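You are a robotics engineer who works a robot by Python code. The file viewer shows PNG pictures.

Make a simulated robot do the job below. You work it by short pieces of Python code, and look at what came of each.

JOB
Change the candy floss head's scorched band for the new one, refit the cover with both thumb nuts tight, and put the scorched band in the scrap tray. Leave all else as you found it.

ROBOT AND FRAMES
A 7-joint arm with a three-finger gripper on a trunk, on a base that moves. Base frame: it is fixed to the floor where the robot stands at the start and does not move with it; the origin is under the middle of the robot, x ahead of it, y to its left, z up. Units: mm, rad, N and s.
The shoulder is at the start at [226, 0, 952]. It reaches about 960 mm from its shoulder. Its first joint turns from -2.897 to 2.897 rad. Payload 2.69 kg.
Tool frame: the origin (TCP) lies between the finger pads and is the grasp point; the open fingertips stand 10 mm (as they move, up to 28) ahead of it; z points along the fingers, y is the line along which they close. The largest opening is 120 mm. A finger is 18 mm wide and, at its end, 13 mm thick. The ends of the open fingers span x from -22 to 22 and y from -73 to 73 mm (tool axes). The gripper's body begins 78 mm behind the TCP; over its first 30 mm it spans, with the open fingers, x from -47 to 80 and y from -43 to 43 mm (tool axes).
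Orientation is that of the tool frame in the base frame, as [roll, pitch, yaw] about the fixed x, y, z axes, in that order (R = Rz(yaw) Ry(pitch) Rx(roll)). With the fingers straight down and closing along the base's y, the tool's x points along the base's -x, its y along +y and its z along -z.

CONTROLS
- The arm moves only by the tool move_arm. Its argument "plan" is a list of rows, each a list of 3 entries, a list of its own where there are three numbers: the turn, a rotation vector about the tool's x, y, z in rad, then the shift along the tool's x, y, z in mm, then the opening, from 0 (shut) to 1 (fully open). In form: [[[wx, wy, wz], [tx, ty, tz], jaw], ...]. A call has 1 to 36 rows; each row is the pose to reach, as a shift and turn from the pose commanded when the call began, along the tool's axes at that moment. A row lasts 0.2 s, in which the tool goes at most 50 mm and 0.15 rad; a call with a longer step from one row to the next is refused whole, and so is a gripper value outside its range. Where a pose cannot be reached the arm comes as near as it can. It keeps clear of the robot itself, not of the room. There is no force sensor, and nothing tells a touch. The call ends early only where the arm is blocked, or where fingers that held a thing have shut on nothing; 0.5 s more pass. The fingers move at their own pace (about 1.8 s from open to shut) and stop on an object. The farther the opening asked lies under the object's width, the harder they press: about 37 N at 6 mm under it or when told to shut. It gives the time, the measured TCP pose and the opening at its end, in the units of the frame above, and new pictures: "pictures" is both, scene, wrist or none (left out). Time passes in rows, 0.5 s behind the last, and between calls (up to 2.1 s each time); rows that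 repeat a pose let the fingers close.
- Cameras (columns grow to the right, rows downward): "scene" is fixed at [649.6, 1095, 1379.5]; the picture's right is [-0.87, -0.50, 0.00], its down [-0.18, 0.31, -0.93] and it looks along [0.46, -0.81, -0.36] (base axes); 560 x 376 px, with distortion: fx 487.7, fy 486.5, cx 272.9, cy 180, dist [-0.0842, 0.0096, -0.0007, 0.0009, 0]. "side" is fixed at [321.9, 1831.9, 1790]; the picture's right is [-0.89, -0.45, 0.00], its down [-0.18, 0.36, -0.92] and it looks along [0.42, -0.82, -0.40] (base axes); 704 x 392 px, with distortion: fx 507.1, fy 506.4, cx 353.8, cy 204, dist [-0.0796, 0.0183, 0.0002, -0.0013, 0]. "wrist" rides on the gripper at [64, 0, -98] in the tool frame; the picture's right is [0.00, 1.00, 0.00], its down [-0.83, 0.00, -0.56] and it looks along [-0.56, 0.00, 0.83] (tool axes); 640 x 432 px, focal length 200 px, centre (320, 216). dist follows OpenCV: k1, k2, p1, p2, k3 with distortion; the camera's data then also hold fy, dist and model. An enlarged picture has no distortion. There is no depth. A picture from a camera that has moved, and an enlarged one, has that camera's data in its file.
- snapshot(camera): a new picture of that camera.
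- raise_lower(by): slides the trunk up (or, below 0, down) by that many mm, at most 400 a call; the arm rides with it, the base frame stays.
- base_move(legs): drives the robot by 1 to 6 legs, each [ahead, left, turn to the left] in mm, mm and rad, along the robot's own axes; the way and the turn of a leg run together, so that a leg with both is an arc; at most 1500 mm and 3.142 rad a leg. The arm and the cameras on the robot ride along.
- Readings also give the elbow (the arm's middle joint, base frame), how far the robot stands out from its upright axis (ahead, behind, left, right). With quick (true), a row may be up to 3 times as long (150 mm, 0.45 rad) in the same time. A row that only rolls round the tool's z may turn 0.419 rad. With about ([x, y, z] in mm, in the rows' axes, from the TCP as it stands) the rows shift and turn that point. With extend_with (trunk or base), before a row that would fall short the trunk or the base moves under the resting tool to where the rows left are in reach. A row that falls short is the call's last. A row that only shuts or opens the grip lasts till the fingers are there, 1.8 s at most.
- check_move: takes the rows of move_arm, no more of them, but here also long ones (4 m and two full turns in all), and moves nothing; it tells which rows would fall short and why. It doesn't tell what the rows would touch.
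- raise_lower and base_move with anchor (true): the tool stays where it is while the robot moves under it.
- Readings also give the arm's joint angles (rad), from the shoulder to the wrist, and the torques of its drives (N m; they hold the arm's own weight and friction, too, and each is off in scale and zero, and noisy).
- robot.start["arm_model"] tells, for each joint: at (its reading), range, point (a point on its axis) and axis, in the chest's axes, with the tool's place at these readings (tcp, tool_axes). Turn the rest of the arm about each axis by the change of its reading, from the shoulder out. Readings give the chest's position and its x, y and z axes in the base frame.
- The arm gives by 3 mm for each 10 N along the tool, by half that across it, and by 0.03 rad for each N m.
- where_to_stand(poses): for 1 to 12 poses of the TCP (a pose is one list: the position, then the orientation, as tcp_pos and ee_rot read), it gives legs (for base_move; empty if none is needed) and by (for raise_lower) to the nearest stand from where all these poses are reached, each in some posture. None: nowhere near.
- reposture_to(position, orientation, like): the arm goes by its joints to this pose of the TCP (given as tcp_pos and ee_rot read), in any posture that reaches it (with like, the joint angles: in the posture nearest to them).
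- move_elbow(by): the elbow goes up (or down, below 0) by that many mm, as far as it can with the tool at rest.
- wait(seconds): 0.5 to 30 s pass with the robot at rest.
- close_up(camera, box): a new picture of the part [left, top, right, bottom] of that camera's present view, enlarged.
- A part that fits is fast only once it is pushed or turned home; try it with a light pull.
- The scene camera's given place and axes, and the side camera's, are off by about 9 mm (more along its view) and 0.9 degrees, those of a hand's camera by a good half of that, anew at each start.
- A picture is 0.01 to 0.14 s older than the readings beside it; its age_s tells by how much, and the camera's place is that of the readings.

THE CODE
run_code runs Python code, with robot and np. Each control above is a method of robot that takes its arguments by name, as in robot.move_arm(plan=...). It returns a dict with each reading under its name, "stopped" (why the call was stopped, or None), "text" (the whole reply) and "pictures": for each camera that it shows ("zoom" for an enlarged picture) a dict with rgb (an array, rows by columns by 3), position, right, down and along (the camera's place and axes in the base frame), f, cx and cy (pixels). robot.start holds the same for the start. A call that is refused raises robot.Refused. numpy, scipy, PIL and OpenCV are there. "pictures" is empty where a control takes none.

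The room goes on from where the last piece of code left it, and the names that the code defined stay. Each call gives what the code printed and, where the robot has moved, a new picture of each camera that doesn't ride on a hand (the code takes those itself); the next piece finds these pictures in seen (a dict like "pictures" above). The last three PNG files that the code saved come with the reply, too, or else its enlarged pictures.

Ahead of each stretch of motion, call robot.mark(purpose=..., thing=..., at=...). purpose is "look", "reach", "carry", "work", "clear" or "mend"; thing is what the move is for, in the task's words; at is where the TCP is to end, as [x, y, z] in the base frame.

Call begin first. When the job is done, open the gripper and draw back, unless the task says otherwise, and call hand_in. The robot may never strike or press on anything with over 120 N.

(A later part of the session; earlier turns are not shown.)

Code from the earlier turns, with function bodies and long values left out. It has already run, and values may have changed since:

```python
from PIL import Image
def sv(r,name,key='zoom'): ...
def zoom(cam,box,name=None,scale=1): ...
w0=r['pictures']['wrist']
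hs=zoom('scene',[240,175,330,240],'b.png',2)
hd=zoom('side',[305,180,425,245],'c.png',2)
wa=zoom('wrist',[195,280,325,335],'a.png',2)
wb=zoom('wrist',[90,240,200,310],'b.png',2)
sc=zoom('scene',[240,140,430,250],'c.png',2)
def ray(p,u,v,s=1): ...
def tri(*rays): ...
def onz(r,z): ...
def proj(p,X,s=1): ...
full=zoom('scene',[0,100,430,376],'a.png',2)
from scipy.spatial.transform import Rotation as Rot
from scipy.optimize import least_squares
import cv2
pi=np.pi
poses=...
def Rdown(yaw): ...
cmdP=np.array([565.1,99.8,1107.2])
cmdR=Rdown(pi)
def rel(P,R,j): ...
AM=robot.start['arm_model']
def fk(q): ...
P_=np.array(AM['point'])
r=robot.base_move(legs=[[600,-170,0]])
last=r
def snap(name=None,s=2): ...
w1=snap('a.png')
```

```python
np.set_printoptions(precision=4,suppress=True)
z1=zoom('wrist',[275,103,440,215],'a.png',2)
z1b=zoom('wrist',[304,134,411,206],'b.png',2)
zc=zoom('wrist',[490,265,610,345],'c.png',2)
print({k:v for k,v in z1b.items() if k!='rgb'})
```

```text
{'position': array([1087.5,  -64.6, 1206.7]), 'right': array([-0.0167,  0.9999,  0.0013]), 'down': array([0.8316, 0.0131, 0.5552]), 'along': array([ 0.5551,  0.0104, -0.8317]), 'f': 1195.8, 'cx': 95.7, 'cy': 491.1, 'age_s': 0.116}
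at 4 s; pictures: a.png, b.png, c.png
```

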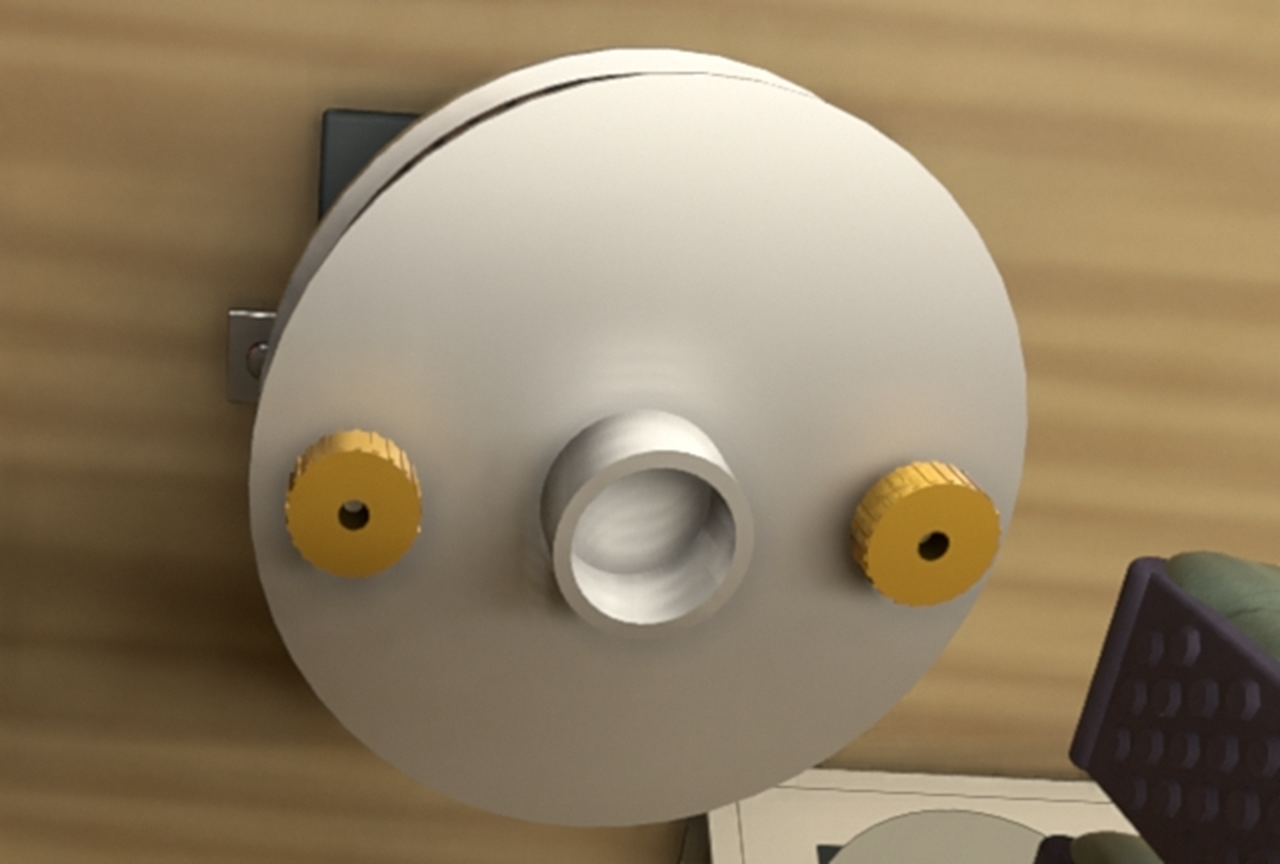

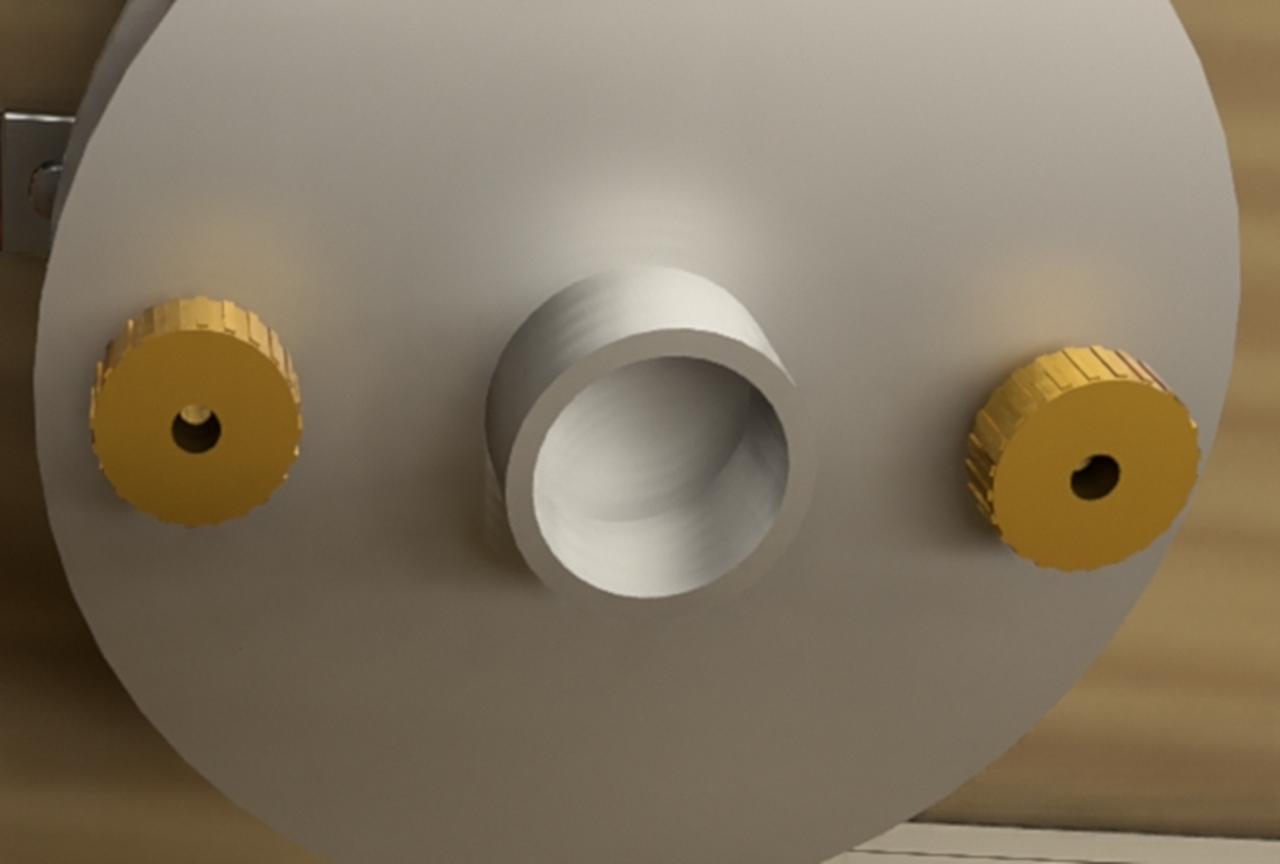

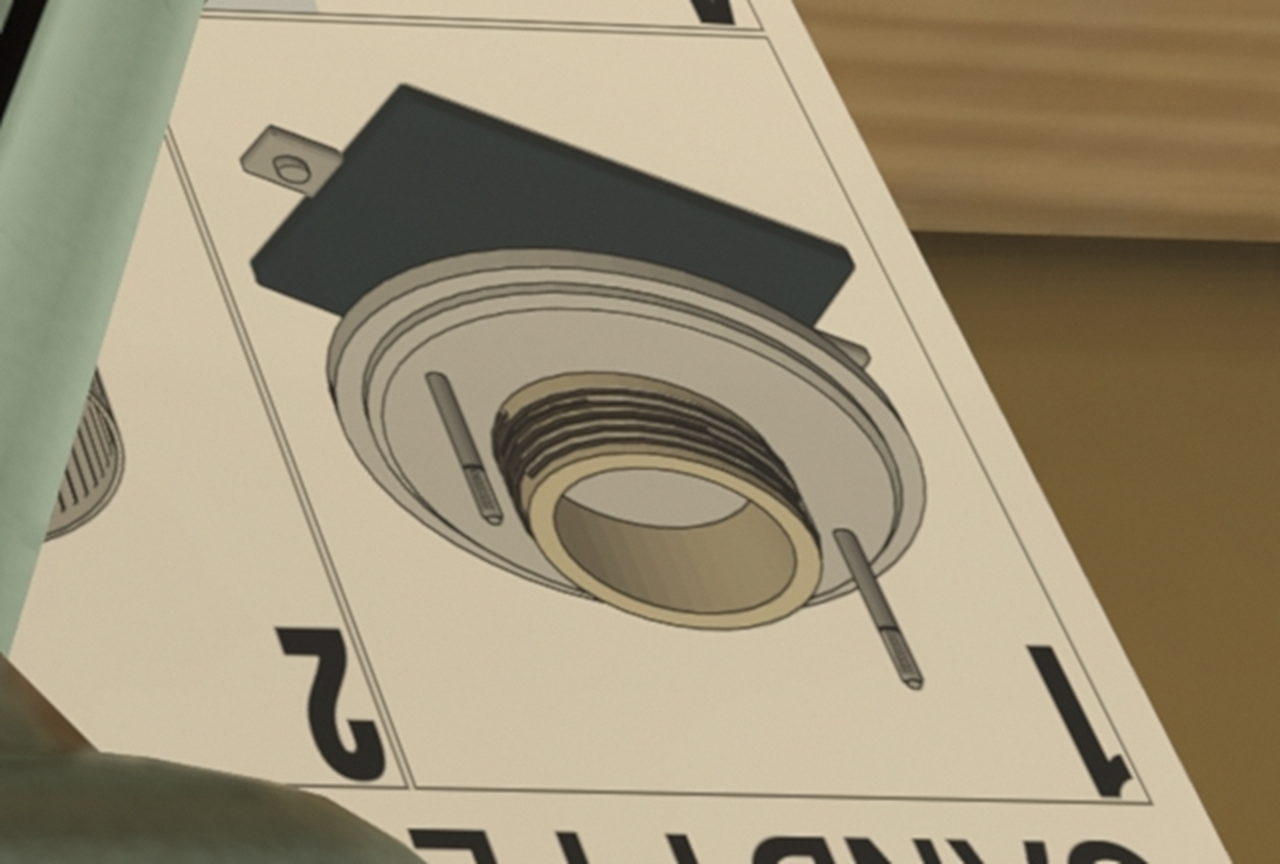

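```python
np.set_printoptions(precision=2,suppress=True)
print('plate -y corner',tri(ray(wa,718,395,2),ray(z1,324,113,2)))
print('tab corner',tri(ray(wa,670,461,2),ray(z1,229,312,2)))
print('tray corner',tri(ray(wa,322,387,2),ray(w1,490,180,2)))
print('nutA',tri(ray(hs,434,209,2),ray(z1b,1095,477,2)),tri(ray(hd,609,380,2),ray(z1b,1095,477,2)))
print('nutB',tri(ray(hs,683,49,2),ray(z1b,196,429,2)),tri(ray(hd,759,269,2),ray(z1b,196,429,2)))
print('tube',tri(ray(hs,565,90,2),ray(z1b,661,477,2)),tri(ray(hd,686,300,2),ray(z1b,661,477,2)))
print('plate',tri(ray(hs,908,478,2),ray(z1,324,113,2)),tri(ray(hd,902,540,2),ray(z1,324,113,2)))
```

```text
plate -y corner (array([1139.74,  -74.37,  801.03]), [5.1, 5.1])
tab corner (array([1186.81,  -98.89,  797.29]), [5.5, 5.5])
tray corner (array([1097.82, -192.14,  823.36]), [6.5, 6.5])
nutA (array([1221.95,   68.93,  887.85]), [8.8, 8.8]) (array([1208.33,   61.74,  893.62]), [2.2, 2.2])
nutB (array([1220.52,  -58.02,  884.88]), [11.2, 11.2]) (array([1205.41,  -61.94,  890.39]), [1.5, 1.5])
tube (array([1220.94,    5.93,  895.58]), [9.8, 9.8]) (array([1206.52,    0.39,  901.74]), [1.8, 1.8])
plate (array([1156.29,  -64.96,  783.11]), [13.5, 13.5]) (array([1144.02,  -69.5 ,  784.52]), [0.7, 0.7])
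at 4 s; pictures: none, as the robot has not moved
```

```python
from scipy.spatial.transform import Slerp
cmdP=np.array(last['tcp_pos']);cmdYaw=pi+0.0105;cmdR=Rdown(cmdYaw);cmdJ=1.0
LOG=[]
def run(rows,show=True,**kw):
    "rows: list of (P,yaw or R,jaw) absolute"
    global cmdP,cmdR,cmdYaw,cmdJ,last
    plan=[rel(P,Rdown(y),j) for P,y,j in rows]
    r=robot.move_arm(plan=plan,**kw);last=r
    cmdP=np.array(rows[-1][0],float);cmdYaw=rows[-1][1];cmdR=Rdown(cmdYaw);cmdJ=rows[-1][2]
    LOG.append((cmdP.copy(),cmdYaw,cmdJ,{k:v for k,v in r.items() if k!='pictures'}))
    if r['stopped'] or 'short' in r['text']: print('!!',r['text'])
    if show: st()
    return r
def st():
    r=last
    Rm=Rot.from_euler('xyz',r['ee_rot']).as_matrix()
    print('t',r['time_s'],'tcp',r['tcp_pos'],'err',np.array(r['tcp_pos'])-cmdP,'rot err mrad',Rot.from_matrix(Rm@cmdR.T).as_rotvec()*1000,'w',r['width'],'yaw %.3f'%cmdYaw)
    print('   q',r['joint angles'],'tau',r['joint torques'],'chest z',r['chest position'][2])
def line(P,yaw=None,j=None,v=40,w=0.14,n=None,start=None):
    P0,y0,j0=start if start else (cmdP,cmdYaw,cmdJ)
    P=np.array(P,float);P0=np.array(P0,float);yaw=y0 if yaw is None else yaw;j=j0 if j is None else j
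    if n is None:n=max(1,int(np.ceil(np.linalg.norm(P-P0)/v)),int(np.ceil(abs(yaw-y0)/w)))
    return [(P0+(P-P0)*k/n,y0+(yaw-y0)*k/n,j0+(j-j0)*k/n) for k in range(1,n+1)]
def chk(rows): print(robot.check_move(plan=[rel(P,Rdown(y),j) for P,y,j in rows])['text'])
chk(line([1210,62,960],pi-1.5*pi,0.4,n=12)+[([1210,62,905],-pi/2,0.4)]+[([1210,62,905],-pi/2+k*0.7,0.4) for k in range(1,9)])
robot.mark(purpose='reach',thing='first thumb nut',at=[1210,62,905])
try:
    run(line([1175,-15,1050],pi/2,0.42,w=0.3))
except robot.Refused as e:
    print(e); run(line([1175,-15,1050],pi/2,0.42))
w2=snap('a.png')
```

```text
would fall short: row 8, 9, 10, 11, 12, 13, 14, 15, 16 (row 8: joint 6, 7 at its end (1 is at the shoulder); short by 5.0 mm and 1.798 rad; another posture of the arm reaches the last pose; with extend_with the robot looks for a place from which the rows are in reach)
row 1 steps farther than a row can; nothing moved
t 6.5 tcp [1175.3, -15.4, 1051.1] err [ 0.3 -0.4  1.1] rot err mrad [-1.    2.59 -2.8 ] w 50.2 yaw 1.571
   q [0.728, 2.159, -1.094, 1.751, -0.873, 1.85, -0.284] tau [-1.56, 7.83, 10.63, -5.83, -0.08, 0.05, -0.12] chest z 952.2
at 6 s; pictures: scene, side, a.png
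```

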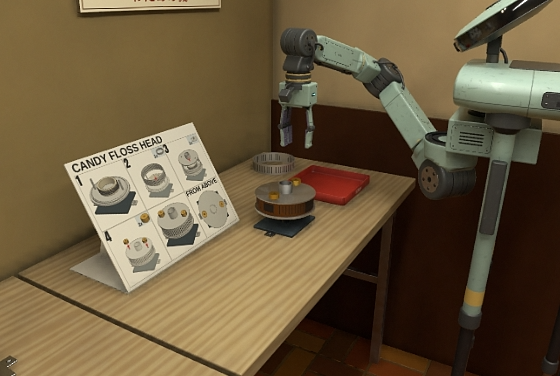

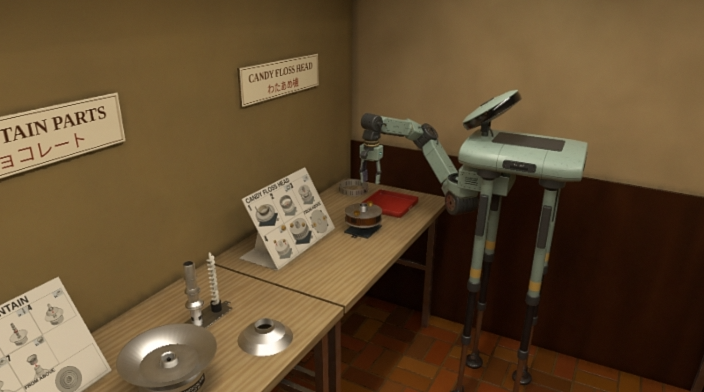

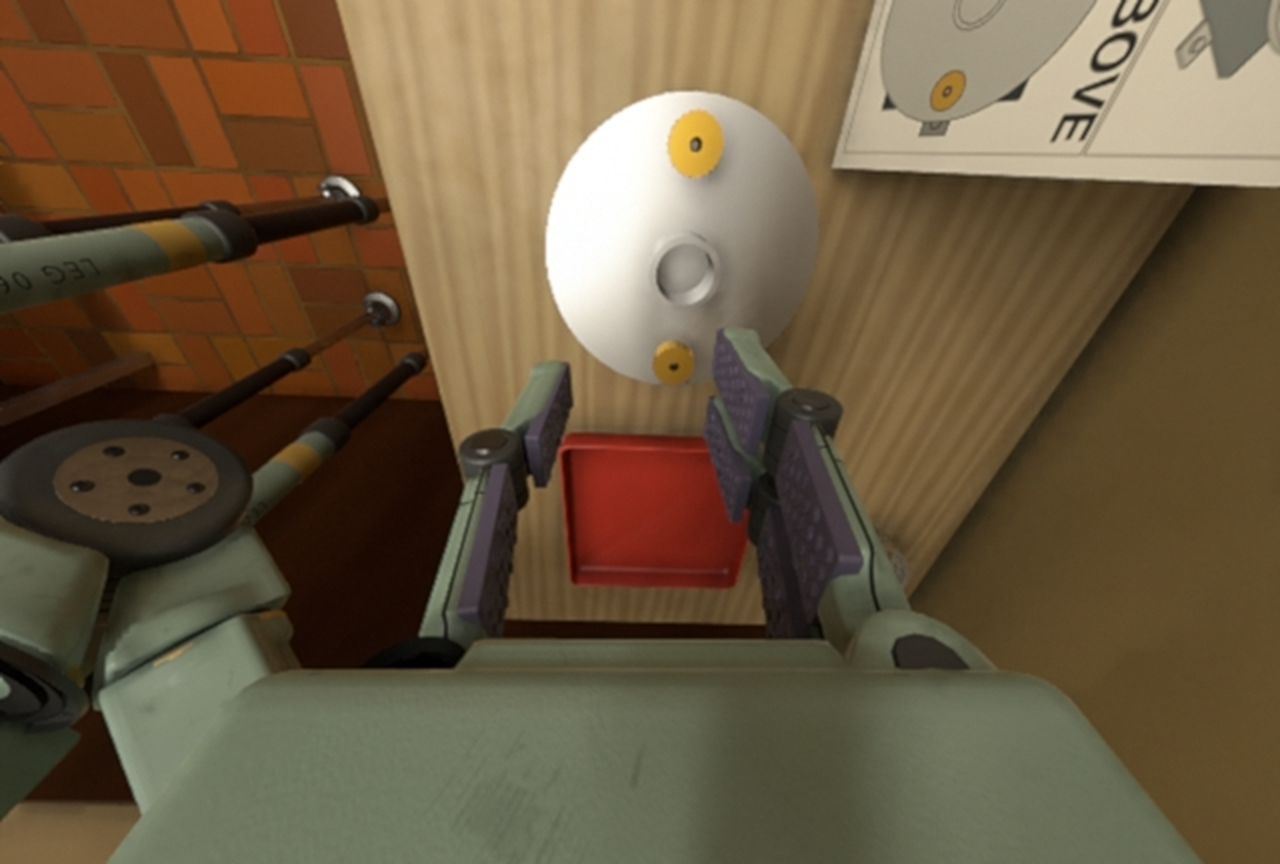

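```python
def rel2(P,y,j):
    return [[0,0,float(-(y-cmdYaw))],(cmdR.T@(np.asarray(P,float)-cmdP)).tolist(),float(j)]
def run(rows,show=True,**kw):
    global cmdP,cmdR,cmdYaw,cmdJ,last
    plan=[rel2(P,y,j) for P,y,j in rows]
    r=robot.move_arm(plan=plan,**kw);last=r
    cmdP=np.array(rows[-1][0],float);cmdYaw=rows[-1][1];cmdR=Rdown(cmdYaw);cmdJ=rows[-1][2]
    LOG.append((cmdP.copy(),cmdYaw,cmdJ,{k:v for k,v in r.items() if k!='pictures'}))
    if r['stopped'] or 'short' in r['text']: print('!!',r['text'])
    if show: st()
    return r
def chk(rows): print(robot.check_move(plan=[rel2(P,y,j) for P,y,j in rows])['text'])
def wz(u,v,name=None,half=53.4,s=2):
    hv=half*432/640
    u=min(max(u,half),640-half);v=min(max(v,hv),432-hv)
    return zoom('wrist',[u-half,v-hv,u+half,v+hv],name,s)
def mont(ps,name,cols=2,s=1):
    ims=[p['rgb'] if isinstance(p,dict) else p for p in ps]
    h=max(i.shape[0] for i in ims);w=max(i.shape[1] for i in ims)
    rows=(len(ims)+cols-1)//cols
    M=np.zeros((rows*h,cols*w,3),np.uint8)
    for k,i in enumerate(ims): M[k//cols*h:k//cols*h+i.shape[0],k%cols*w:k%cols*w+i.shape[1]]=i
    im=Image.fromarray(M)
    if s!=1: im=im.resize((int(im.width*s),int(im.height*s)),Image.LANCZOS)
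    im.save(name)
z2a=wz(348,72);z2b=wz(340,160);z2c=wz(455,58);z2d=wz(320,185)
mont([z2a,z2b,z2c,z2d],'a.png')
sg2=zoom('scene',[255,95,345,157],'b.png',2)
dg2=zoom('side',[315,140,430,205],'c.png',2)
```

```text
at 6 s; pictures: a.png, b.png, c.png
```

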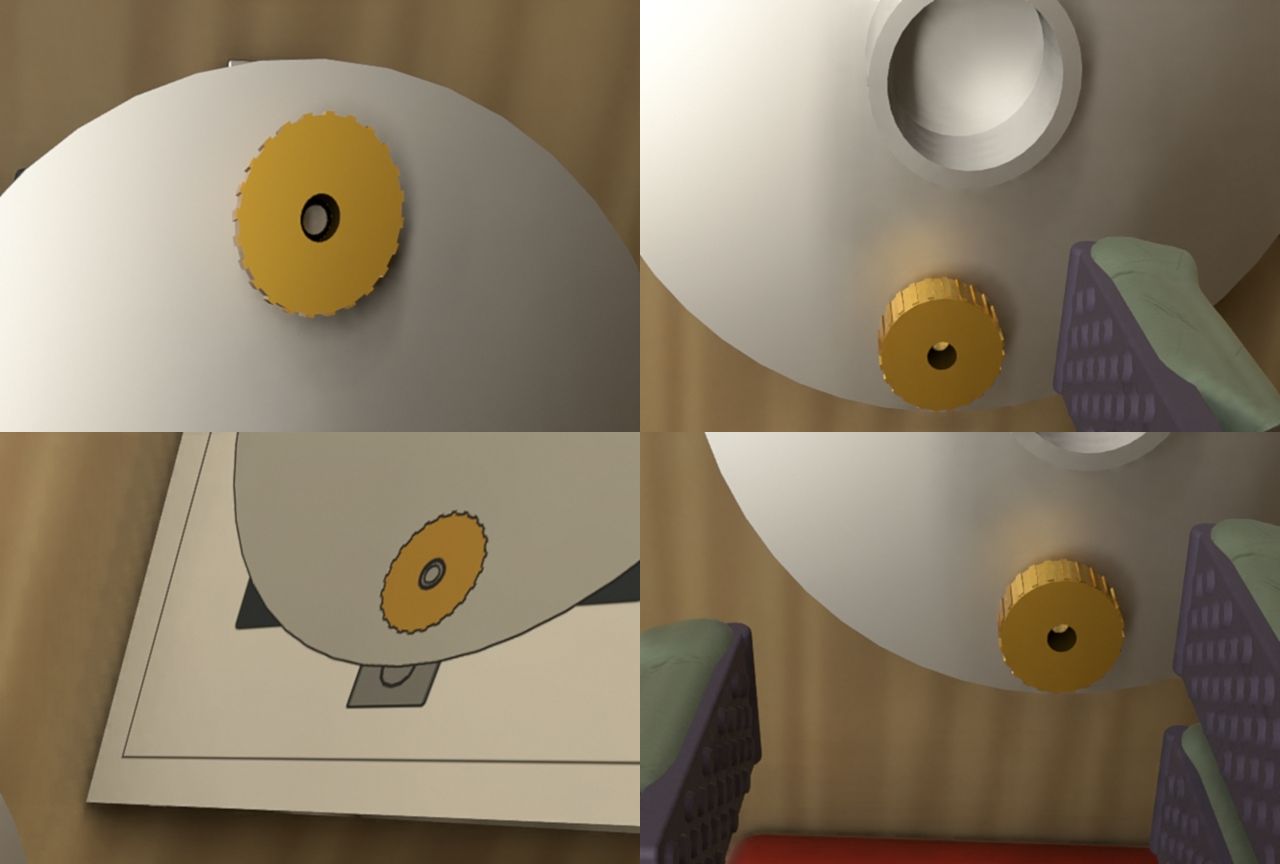

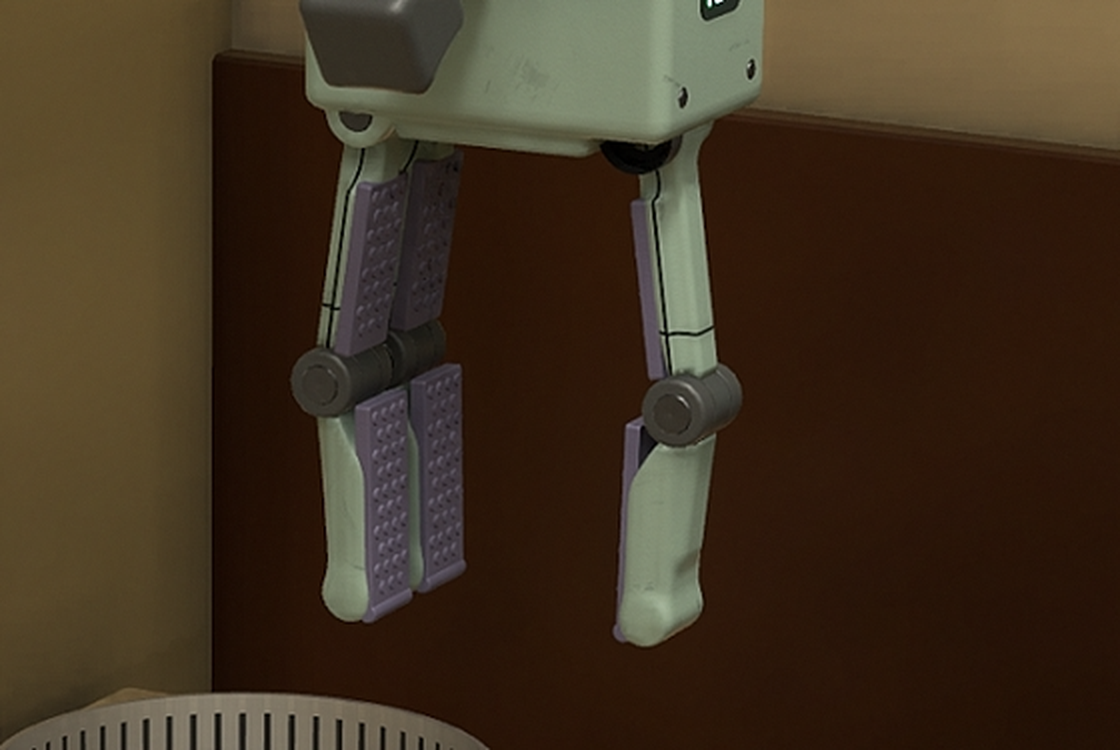

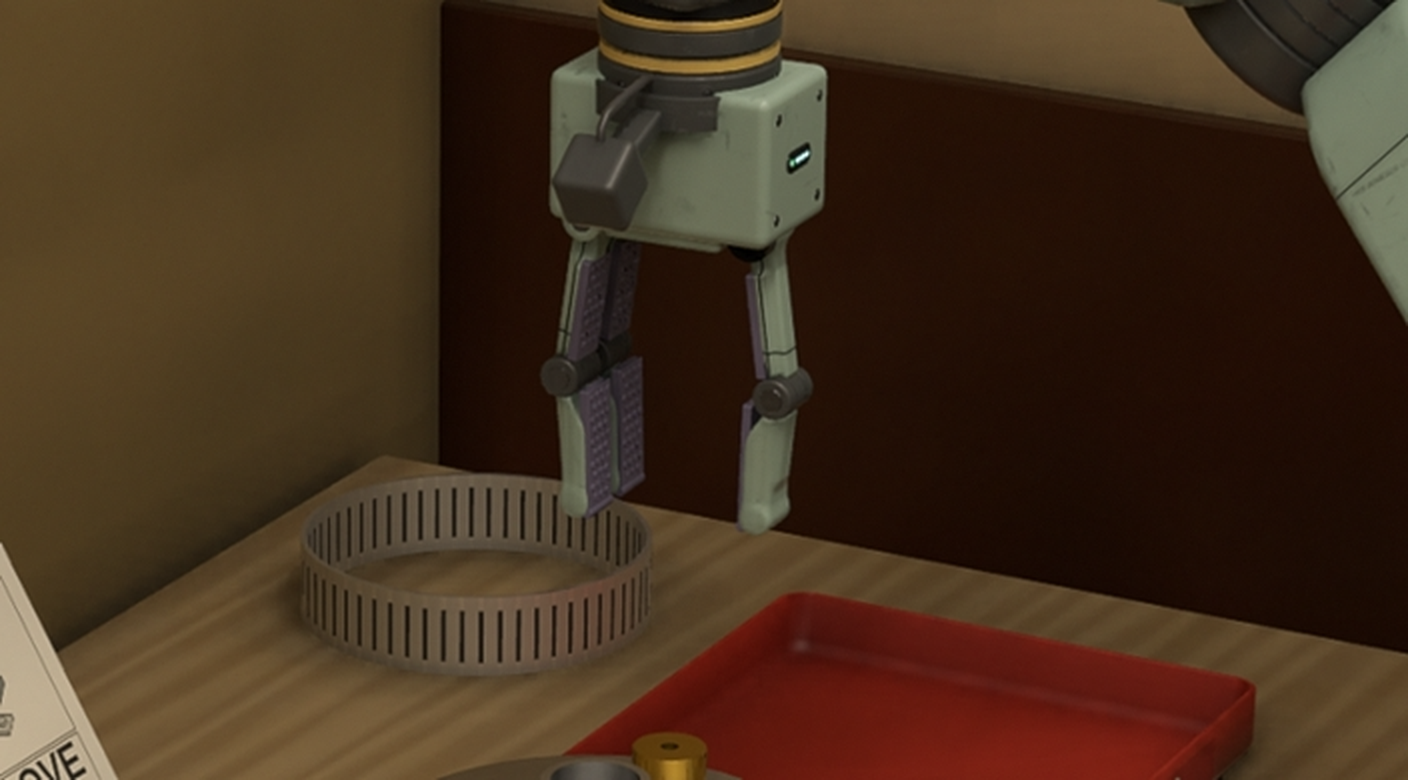

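```python
print('A',tri(ray(z1b,1095,477,2),ray(z2a,320.5,217.5)),'B',tri(ray(z1b,196,429,2),ray(z2b,302,355.5)))
z2t=wz(342,135)
z2e=zoom('wrist',[215,40,465,205])
run(line([1200,35,1000],0,0.36))
w3=snap('a.png')
A0=np.array([1210,62,892.]);B0=np.array([1207,-60,892.])
def wat(X,name=None,half=53.4,s=2,ref=None):
    p=ref if ref is not None else snap()
    u,v=proj(p,X);return wz(u,v,name,half,s)
z3a=wat(A0,ref=w3);z3b=wat(B0,ref=w3);z3t=wat((A0+B0)/2+[0,0,10],ref=w3);z3f=wz(320,185)
mont([z3a,z3b,z3t,z3f],'b.png')
```

```text
A (array([1202.9 ,   55.95,  911.37]), [0.9, 0.9]) B (array([1198.01,  -61.18,  911.4 ]), [1.1, 1.1])
t 9.4 tcp [1199.8, 33.7, 999.8] err [-0.2 -1.3 -0.2] rot err mrad [ 0.59 -0.   -1.  ] w 43.9 yaw 0.000
   q [0.538, 2.042, -1.19, 1.735, -1.026, 1.826, 1.372] tau [-1.58, 9.19, 11.44, -4.76, -0.07, -0.03, -0.15] chest z 951.9
at 9 s; pictures: scene, side, a.png, b.png
```

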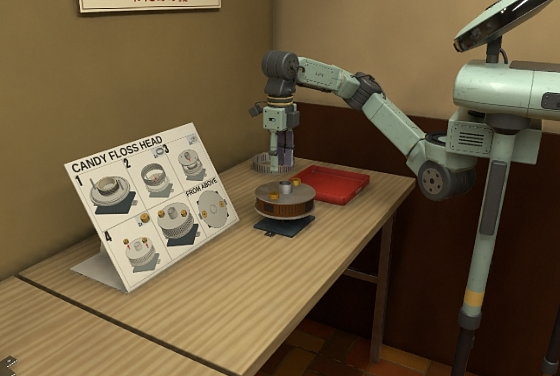

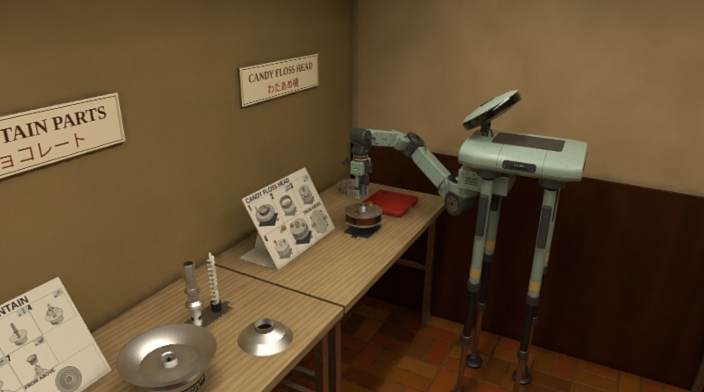

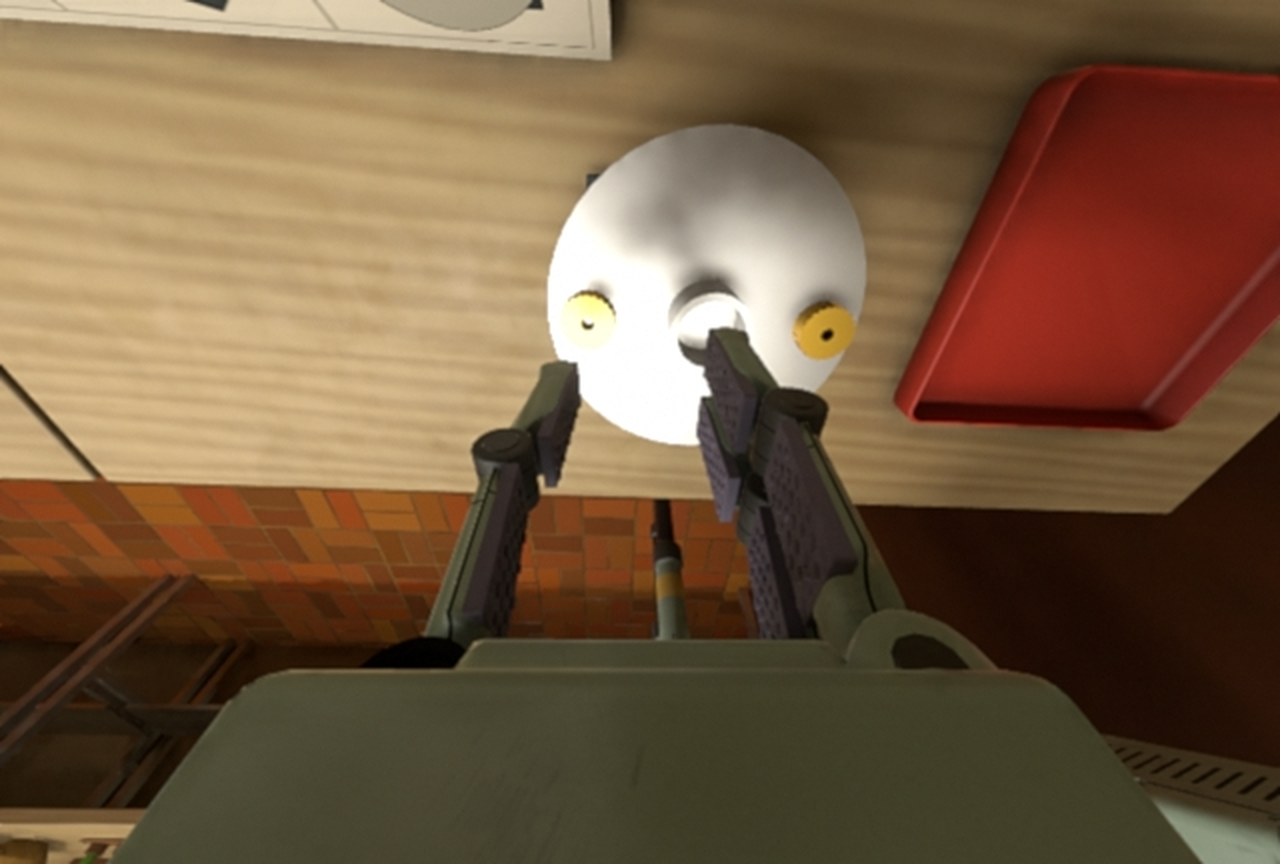

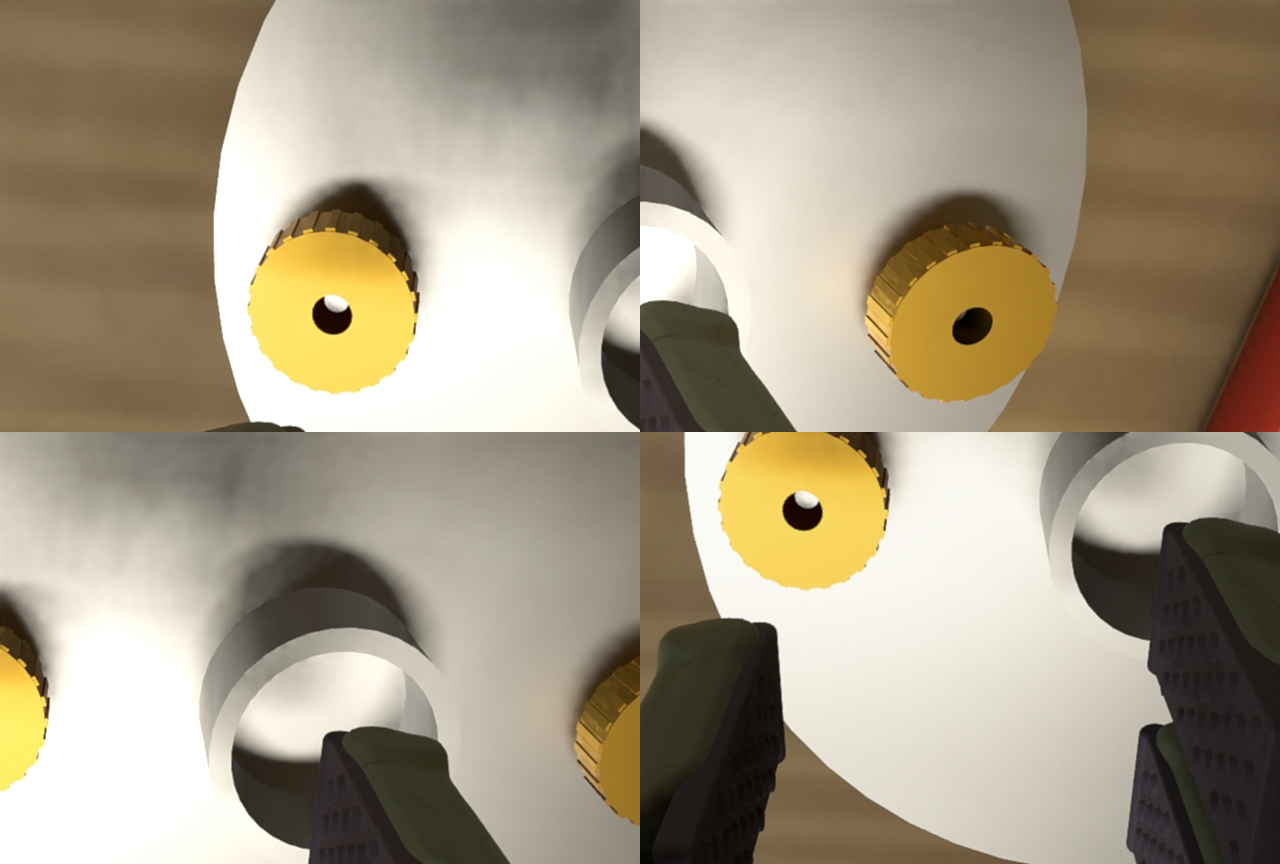

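```python
z3c=wz(290,30)
def fitcirc(xy):
    xy=np.asarray(xy);m=xy.mean(0);r0=np.linalg.norm(xy-m,axis=1).mean()
    s=least_squares(lambda c:np.linalg.norm(xy-c[:2],axis=1)-c[2],[m[0],m[1],r0],loss='soft_l1',f_scale=0.1)
    return s.x,np.std(s.fun)
def back(p,uv,z):
    uv=np.asarray(uv,float)
    d=p['along']+np.outer((uv[:,0]-p['cx'])/p['f'],p['right'])+np.outer((uv[:,1]-p['cy'])/p['f'],p['down'])
    return p['position']+d*((z-p['position'][2])/d[:,2])[:,None]
from scipy import ndimage as ndi
def hole(p,u,v,z=900,rmax=45):
    "centre of a hole in a gold face: radial edges; pixel coords with +0.5 convention"
    im=p['rgb'].astype(float);g=im[...,0]-im[...,2]
    pts=[]
    rs=np.arange(0,rmax,0.25)
    for a in np.linspace(0,2*pi,72,endpoint=False):
        val=ndi.map_coordinates(g,[v+rs*np.sin(a)-.5,u+rs*np.cos(a)-.5],order=1)
        ref=np.median(val[-20:]);idx=np.where(val<0.55*ref)[0]
        if len(idx)==0: continue
        r=rs[idx[-1]];pts.append((u+r*np.cos(a),v+r*np.sin(a)))
    c,sd=fitcirc(back(p,pts,z)[:,:2])
    return proj(p,[c[0],c[1],z]),c[2],sd
OBS=[]
for nm,p,u,v in [('A',z1b,547,238),('B',z1b,98,214),('A',z2a,320,217),('B',z2b,302,355),('A',z3a,332,314),('B',z3b,332,326)]:
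    uv,r,sd=hole(p,u,v,rmax=36);print(nm,uv,r,sd);OBS.append((nm,p,uv))
mont([z3c,z2c,z1,z2t],'a.png')
```

```text
A [547.99 238.62] 3.0967141978467754 0.14397440209891846
B [ 98.75 217.66] 2.575490504626549 0.7195838221934844
A [320.14 218.09] 3.2990774499721933 0.019890888639005868
B [301.64 356.89] 3.066906639318455 0.5916046816658848
A [332.41 314.7 ] 3.32774757336078 0.07771455024231122
B [332.17 326.39] 3.2854551512538506 0.02611019693366911
at 9 s; pictures: a.png
```

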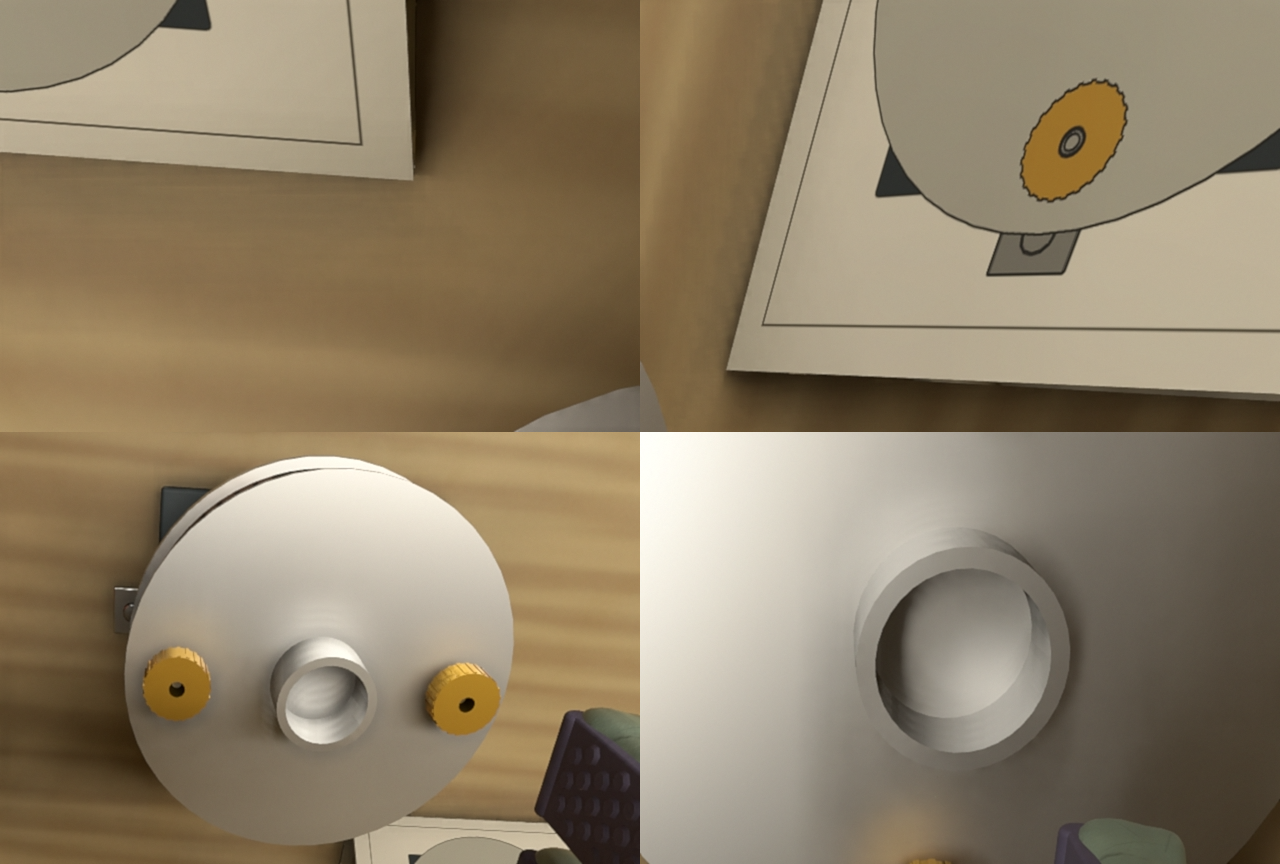

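```python
OBS=[('A',1,z1b,(547.7,238.6),1),('B',1,z1b,(98.2,214.5),1),('A',2,z2a,(320.2,218),1),('B',2,z2b,(301.8,355.6),1),('A',3,z3a,(332.4,314.7),1),('B',3,z3b,(332.2,326.4),1),
 ('C',1,z1,(739/2,784/2),1.5),('C',2,z2c,(123.5,324.5),1),('C',3,z3c,(361.5,144.5),1),
 ('T',1,z1b,(330.5,238.5),1.5),('T',2,z2t,(323.5,228.5),2),
 ('P',0,wa,(359,197.5),2),('P',1,z1,(162,56.5),2),('Q',0,wa,(335,230.5),2),('Q',1,z1,(114.5,156),2),
 ('K',0,wb,(61,169),3),('K',3,w3,(585,256.5),1.5)]
def Rc(p): 
    U,_,V=np.linalg.svd(np.stack([p['right'],p['down'],p['along']],1));return U@V
def corr(p,d,e=None):
    R=Rc(p);q=dict(p)
    R2=R@Rot.from_rotvec(d[3:6]/1000).as_matrix();pos=p['position']+R@d[:3]
    if e is not None:
        R2=Rot.from_rotvec(e[3:]/1000).as_matrix()@R2;pos=pos+e[:3]
    q['position']=pos;q['right'],q['down'],q['along']=R2.T
    q['f']=p['f']*(1+d[6]/1000)
    return q
def BA(OBS,verbose=True,fs=2,extra=None):
    names=sorted({o[0] for o in OBS});views=sorted({o[1] for o in OBS})
    X0=[tri(*[ray(o[2],*o[3]) for o in OBS if o[0]==n])[0] for n in names]
    def un(x): return x[:7],dict(zip(names,x[7:7+3*len(names)].reshape(-1,3))),dict(zip(views,x[7+3*len(names):].reshape(-1,6)))
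    def res(x):
        d,X,E=un(x);out=[]
        for n,v,p,uv,s in OBS: out+=list((proj(corr(p,d,E[v]),X[n])-uv)/s)
        out+=list(d[:3]/4)+list(d[3:6]/10)+[d[6]/fs]
        for v in views: out+=list(E[v][:3]/(0.25 if v else 3))+list(E[v][3:]/(0.8 if v else 3))
        if extra: out+=extra(d,X)
        return np.array(out)
    s=least_squares(res,np.r_[np.zeros(7),np.ravel(X0),np.zeros(6*len(views))])
    d,X,E=un(s.x);sd=np.sqrt(np.diag(np.linalg.inv(s.jac.T@s.jac)))
    if verbose:
        print('d',d,'+-',sd[:7],'cost',s.cost)
        for i,n in enumerate(names):print(n,X[n],sd[7+3*i:10+3*i])
        print('res',np.round(s.fun[:2*len(OBS)],1))
        for v in views:print(v,E[v])
    return d,X,E
D,X,E=BA(OBS)
```

```text
d [ -2.47  -3.81  -2.51  -8.1   15.27 -12.27   0.05] +- [0.75 2.44 3.41 4.33 2.94 4.51 1.95] cost 5.773153631642175
A [1201.12   59.28  907.96] [0.52 0.63 4.42]
B [1198.17  -59.76  908.27] [0.34 0.44 4.36]
C [1315.93   59.87  811.69] [1.4  1.08 5.98]
K [ 967.91 -540.83  797.68] [3.35 4.18 5.79]
P [1139.45  -68.09  804.45] [1.36 1.01 6.66]
Q [1186.57  -91.38  801.37] [1.85 1.15 7.09]
T [1200.01    0.02  915.28] [0.49 0.37 4.48]
res [-0.  -0.1  0.8 -0.2 -0.   0.3 -0.4  0.2 -0.4 -0.   0.4 -0.4 -0.6  0.2
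 -0.   0.1 -0.2  0.   0.  -0.1  0.1  0.  -0.3 -0.1  0.2  0.   0.2  0.
 -0.1 -0.   0.  -0.   0.1  0.1]
0 [-0.2  -0.34 -0.46  0.14  0.3  -0.25]
1 [-0.06  0.16 -0.03  0.45  0.21  0.14]
2 [-0.11 -0.22  0.01 -0.58  0.27 -0.2 ]
3 [ 0.17  0.06  0.02  0.15 -0.3   0.2 ]
at 9 s; pictures: none, as the robot has not moved
```

```python
# given mount from start
Rt0=Rot.from_euler('xyz',LOG[-1][3]['ee_rot']).as_matrix();Pt0=np.array(LOG[-1][3]['tcp_pos'])
for p,l in ((z3f,LOG[-1][3]),(z2d,LOG[-2][3]),(w0,robot.start)):
    Rt=Rot.from_euler('xyz',l['ee_rot']).as_matrix();Pt=np.array(l['tcp_pos'])
    print(Rt.T@(p['position']-Pt),Rot.from_matrix(Rt.T@Rc(p)).as_rotvec()*1000)
ms=[(Rot.from_euler('xyz',l['ee_rot']).as_matrix(),np.array(l['tcp_pos']),p) for p,l in ((z3f,LOG[-1][3]),(z2d,LOG[-2][3]),(w0,robot.start))]
MP=np.mean([R.T@(p['position']-P) for R,P,p in ms],0);MR=Rot.from_matrix([R.T@Rc(p) for R,P,p in ms]).mean().as_matrix()
def toolpose(p):
    R=Rc(p)@MR.T;return p['position']-R@MP,R
def intool(p):
    q=dict(p);q['position']=MP;q['right'],q['down'],q['along']=MR.T;return corr(q,D)
print('cam in tool',intool(z3f)['position'])
def onax(r,ax,val):
    o,d=r;return o+d*(val-o[ax])/d[ax]
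for p,w,pts in ((z2d,50.2,[(110,193),(553,93),(526,296)]),(z3f,43.9,[(136,192),(525,92),(503,294)]),(w1,120,[(226,192),(421.5,176),(409,212)])):
    for (u,v),x,s in zip(pts,(9,22,-4),(-1,1,1)):
        r_=ray(intool(p),u,v);print(w,onax(r_,0,x),onax(r_,1,s*w/2),onax(r_,2,28 if w<100 else 10))
# scene camera: fit to known points
def fitcam(obs):
    def res(e):
        out=[]
        for p,uv,Xw,s in obs: out+=list((proj(corr(p,np.r_[e,0]),Xw)-np.array(uv)/2)/s)
        return np.r_[out,e[:3]/np.array([7,7,12]),e[3:]/16]
    s=least_squares(res,np.zeros(6));print(s.x,np.round(s.fun,1));return np.r_[s.x,0]
DS=fitcam([(hs,(434,209),X['A'],1),(hs,(683,49),X['B'],1),(hs,(565,90),X['T'],2),(hs,(908,478),X['P'],5),(sc,(1032,277),X['K'],5)])
DD=fitcam([(hd,(609,380),X['A'],1),(hd,(759,269),X['B'],1),(hd,(686,300),X['T'],2),(hd,(902,540),X['P'],4),(hd,(331,566),X['C'],3)])
```

```text
[ 63.6   -0.22 -99.3 ] [-464.28 -459.95 1516.73]
[ 63.4   -0.24 -99.66] [-460.74 -458.9  1517.14]
[ 64.4   -2.32 -99.46] [-463.52 -459.07 1517.72]
cam in tool [ 68.35  -3.41 -99.44]
50.2 [  9.   -25.82  30.82] [ 10.9  -25.1   26.65] [ 10.28 -25.33  28.  ]
50.2 [22.   24.72 31.17] [21.38 25.1  32.92] [23.12 24.04 28.  ]
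50.2 [-4.   24.8  31.14] [-4.77 25.1  32.54] [-2.26 24.12 28.  ]
43.9 [  9.   -22.82  31.23] [ 11.67 -21.95  25.36] [ 10.47 -22.34  28.  ]
43.9 [22.   21.59 31.31] [21.33 21.95 33.2 ] [23.17 20.96 28.  ]
43.9 [-4.   21.98 31.56] [-3.91 21.95 31.39] [-2.04 21.29 28.  ]
120 [  9.   -60.22  13.05] [  9.23 -60.    12.61] [ 10.61 -58.68  10.  ]
120 [22.   59.59 13.29] [21.7  60.   14.02] [23.35 57.75 10.  ]
120 [-4.   59.23 13.46] [-4.89 60.   14.85] [-1.78 57.31 10.  ]
[ 7.14 -2.24  9.61  8.63 18.43 -1.14] [ 0.7 -0.5 -0.2 -0.3 -0.7  1.6 -0.4  0.1 -0.   0.1  1.  -0.3  0.8  0.5
  1.2 -0.1]
[ 1.72  1.27  9.58  6.94  1.56 -3.9 ] [ 0.6  0.3 -0.7 -0.4 -0.4  1.4 -0.1 -0.3  0.8 -1.5  0.2  0.2  0.8  0.4
  0.1 -0.2]
at 9 s; pictures: none, as the robot has not moved
```

```python
r=robot.snapshot(camera='wrist');print({k:v for k,v in r.items() if k!='pictures'});print(r['pictures']['wrist']['position'],z3f['position'],w3['position'])
print(robot.start['pictures']['wrist']['position'],w0['position'],w2['position'],z2d['position'])
def extra(d,X):
    q=dict(z3f);q['position']=MP;q['right'],q['down'],q['along']=MR.T
    r_=ray(corr(q,d),525,92);r2=ray(corr(q,d),136,192)
    return [(onax(r_,0,22)[2]-28)/1,(onax(r2,0,9)[2]-28)/1,(X['A'][2]-X['B'][2])/0.2]
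D,X,E=BA(OBS,extra=extra)
DS=fitcam([(hs,(434,209),X['A'],1),(hs,(683,49),X['B'],1),(hs,(565,90),X['T'],2),(hs,(908,478),X['P'],5),(sc,(1032,277),X['K'],5)])
DD=fitcam([(hd,(609,380),X['A'],1),(hd,(759,269),X['B'],1),(hd,(686,300),X['T'],2),(hd,(902,540),X['P'],4),(hd,(331,566),X['C'],3)])
C0=(X['A']+X['B'])/2;print(C0)
hsC=corr(hs,DS)
def circ(c,r,z,n=120):
    a=np.linspace(0,2*pi,n);return np.stack([c[0]+r*np.cos(a),c[1]+r*np.sin(a),np.full(n,z)],1)
def fitring(p,c,pts,s=2,r0=80,z0=890):
    def res(x): return np.linalg.norm(back(p,np.array(pts)/s,x[1])[:,:2]-c[:2],axis=1)-x[0]
    s_=least_squares(res,[r0,z0]);return s_.x,np.round(s_.fun,1)
print('cover top',fitring(hsC,C0,[(214,195),(913,195),(563,328),(400,80),(800,104)]))
print('cover bottom',fitring(hsC,C0,[(214,206),(913,206),(563,341)]))
print('band bottom',fitring(hsC,C0,[(236,352),(888,352),(563,480)],z0=860))
print('floor top',fitring(hsC,C0,[(215,354),(907,354),(563,489)],z0=860))
print('floor bottom',fitring(hsC,C0,[(216,378),(906,378),(563,513)],z0=860))
print('nutA top',fitring(hsC,X['A'],[(373,209),(496,209),(434,232),(434,187)],r0=14,z0=911))
print('nutA bottom',fitring(hsC,X['A'],[(373,260),(496,260),(434,284)],r0=14,z0=900))
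print('tube top',fitring(hsC,C0,[(480,90),(650,90),(565,121)],r0=20,z0=918))
print('tube bottom',fitring(hsC,C0,[(480,190),(650,190),(565,222)],r0=20,z0=900))
print('plate bottom',tri(ray(hsC,908,498,2),(X['P'],np.array([0,0,1.]))))
def overlay(p,curves,name,s=2):
    im=cv2.resize(p['rgb'],None,fx=s,fy=s,interpolation=cv2.INTER_LANCZOS4)
    for cu in curves:
        for u,v in proj(p,cu,s): 
            if abs(u)<1e4 and abs(v)<1e4: cv2.circle(im,(int(round((u-.5)*16)),int(round((v-.5)*16))),20,(0,255,0),-1,cv2.LINE_AA,4)
    if name: Image.fromarray(im).save(name)
    return im
```

```text
{'stopped': None, 'text': 'taken', 'taken': ''}
[1263.4   33.8 1099.1] [1263.4   33.8 1099.1] [1263.4   33.8 1099.1]
[ 500.6   97.5 1206.6] [ 500.6   97.5 1206.6] [1175.5   48.1 1150.7] [1175.5   48.1 1150.7]
d [ -2.34  -2.1   -4.31  -7.33  15.23 -12.84  -0.06] +- [0.71 0.6  2.   4.2  2.84 4.32 1.95] cost 6.140220056947508
A [1201.06   59.09  911.03] [0.51 0.57 1.83]
B [1198.16  -59.69  911.06] [0.33 0.42 1.83]
C [1315.7    59.82  814.54] [1.37 1.04 4.69]
K [ 968.18 -540.88  799.89] [3.27 4.16 4.77]
P [1139.66  -68.06  806.31] [1.34 1.01 6.  ]
Q [1186.86  -91.36  803.17] [1.81 1.15 6.5 ]
T [1199.97   -0.03  918.22] [0.49 0.36 1.98]
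res [ 0.   0.2  0.8 -0.4  0.   0.3 -0.5  0.  -0.4  0.1  0.5 -0.5 -0.5  0.2
 -0.   0.1 -0.2  0.   0.  -0.   0.   0.  -0.3 -0.1  0.2  0.   0.2  0.
 -0.1 -0.   0.  -0.1  0.1  0.1]
0 [-0.25 -0.46 -0.54  0.13  0.36 -0.36]
1 [-0.05  0.16 -0.02  0.49  0.16  0.07]
2 [-0.13 -0.2  -0.01 -0.51  0.34 -0.24]
3 [ 0.19  0.04  0.04  0.12 -0.32  0.31]
[ 7.94 -3.89 10.94  9.57 17.96  2.06] [ 0.9 -0.7 -0.4 -0.2 -0.7  1.6 -0.4  0.4  0.   0.1  1.1 -0.6  0.9  0.6
  1.1  0.1]
[ 2.03  0.38 10.3   7.77  1.47 -2.51] [ 0.7  0.  -0.8 -0.3 -0.4  1.3 -0.2  0.   0.9 -1.3  0.3  0.1  0.9  0.5
  0.1 -0.2]
[1199.61   -0.3   911.04]
cover top (array([ 81.51, 894.91]), array([-0.4, -0.1,  0.2,  0. ,  0.2]))
cover bottom (array([ 81.4 , 891.69]), array([-0.2,  0.2,  0. ]))
band bottom (array([ 76.63, 856.01]), array([-0.3,  0.2,  0. ]))
floor top (array([ 81.31, 855.96]), array([ 0., -0., -0.]))
floor bottom (array([ 81.22, 850.07]), array([-0.,  0.,  0.]))
nutA top (array([ 13.58, 910.62]), array([ 0.4, -0.1, -0.2, -0.2]))
nutA bottom (array([ 13.78, 898.32]), array([ 0.2, -0.2, -0. ]))
tube top (array([ 19.68, 919.66]), array([-0.2,  0.2,  0. ]))
tube bottom (array([ 19.82, 894.89]), array([-0.6,  0.5,  0. ]))
plate bottom (array([1139.18,  -68.26,  802.2 ]), [0.5, 0.5])
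at 9 s; pictures: none, as the robot has not moved
```

```python
def mountchk(p):
    Rt=Rot.from_euler('xyz',last['ee_rot']).as_matrix();Pt=np.array(last['tcp_pos'])
    print('   cam in tool by readings',Rt.T@(p['position']-Pt),Rot.from_matrix(Rt.T@Rc(p)@MR.T).as_rotvec()*1000,'by cmd',cmdR.T@(p['position']-cmdP),Rot.from_matrix(cmdR.T@Rc(p)@MR.T).as_rotvec()*1000)
rows=line([1201,59.1,958],-1.35,0.33)
chk(rows+line([1201,59.1,926.5],start=rows[-1])+line([1201,59.1,926.5],4.2,start=([1201,59.1,926.5],-1.35,.33),w=0.4))
run(rows)
w4=snap('a.png');mountchk(w4)
c4=corr(w4,D)
z4a=wat(X['A'],ref=c4);z4b=wat(X['B'],ref=c4);z4t=wat(X['T'],ref=c4);z4c=wat(X['C'],ref=c4)
mont([z4a,z4b,z4t,z4c],'b.png')
s4=zoom('scene',[240,160,330,222],'c.png',2)
```

```text
every row is in reach
t 11.7 tcp [1200.2, 58.5, 958.1] err [-0.8 -0.6  0.1] rot err mrad [-2.3   1.12 -1.  ] w 41.2 yaw -1.350
   q [0.501, 2.065, -1.311, 1.775, -1.03, 1.7, 2.737] tau [-1.39, 9.69, 11.86, -4.83, 0.06, 0.03, -0.09] chest z 951.4
   cam in tool by readings [ 64.2    0.32 -99.07] [ 0.96  0.85 -1.55] by cmd [ 64.42   1.13 -99.3 ] [-0.64  2.84 -0.55]
at 12 s; pictures: scene, side, a.png, b.png, c.png
```

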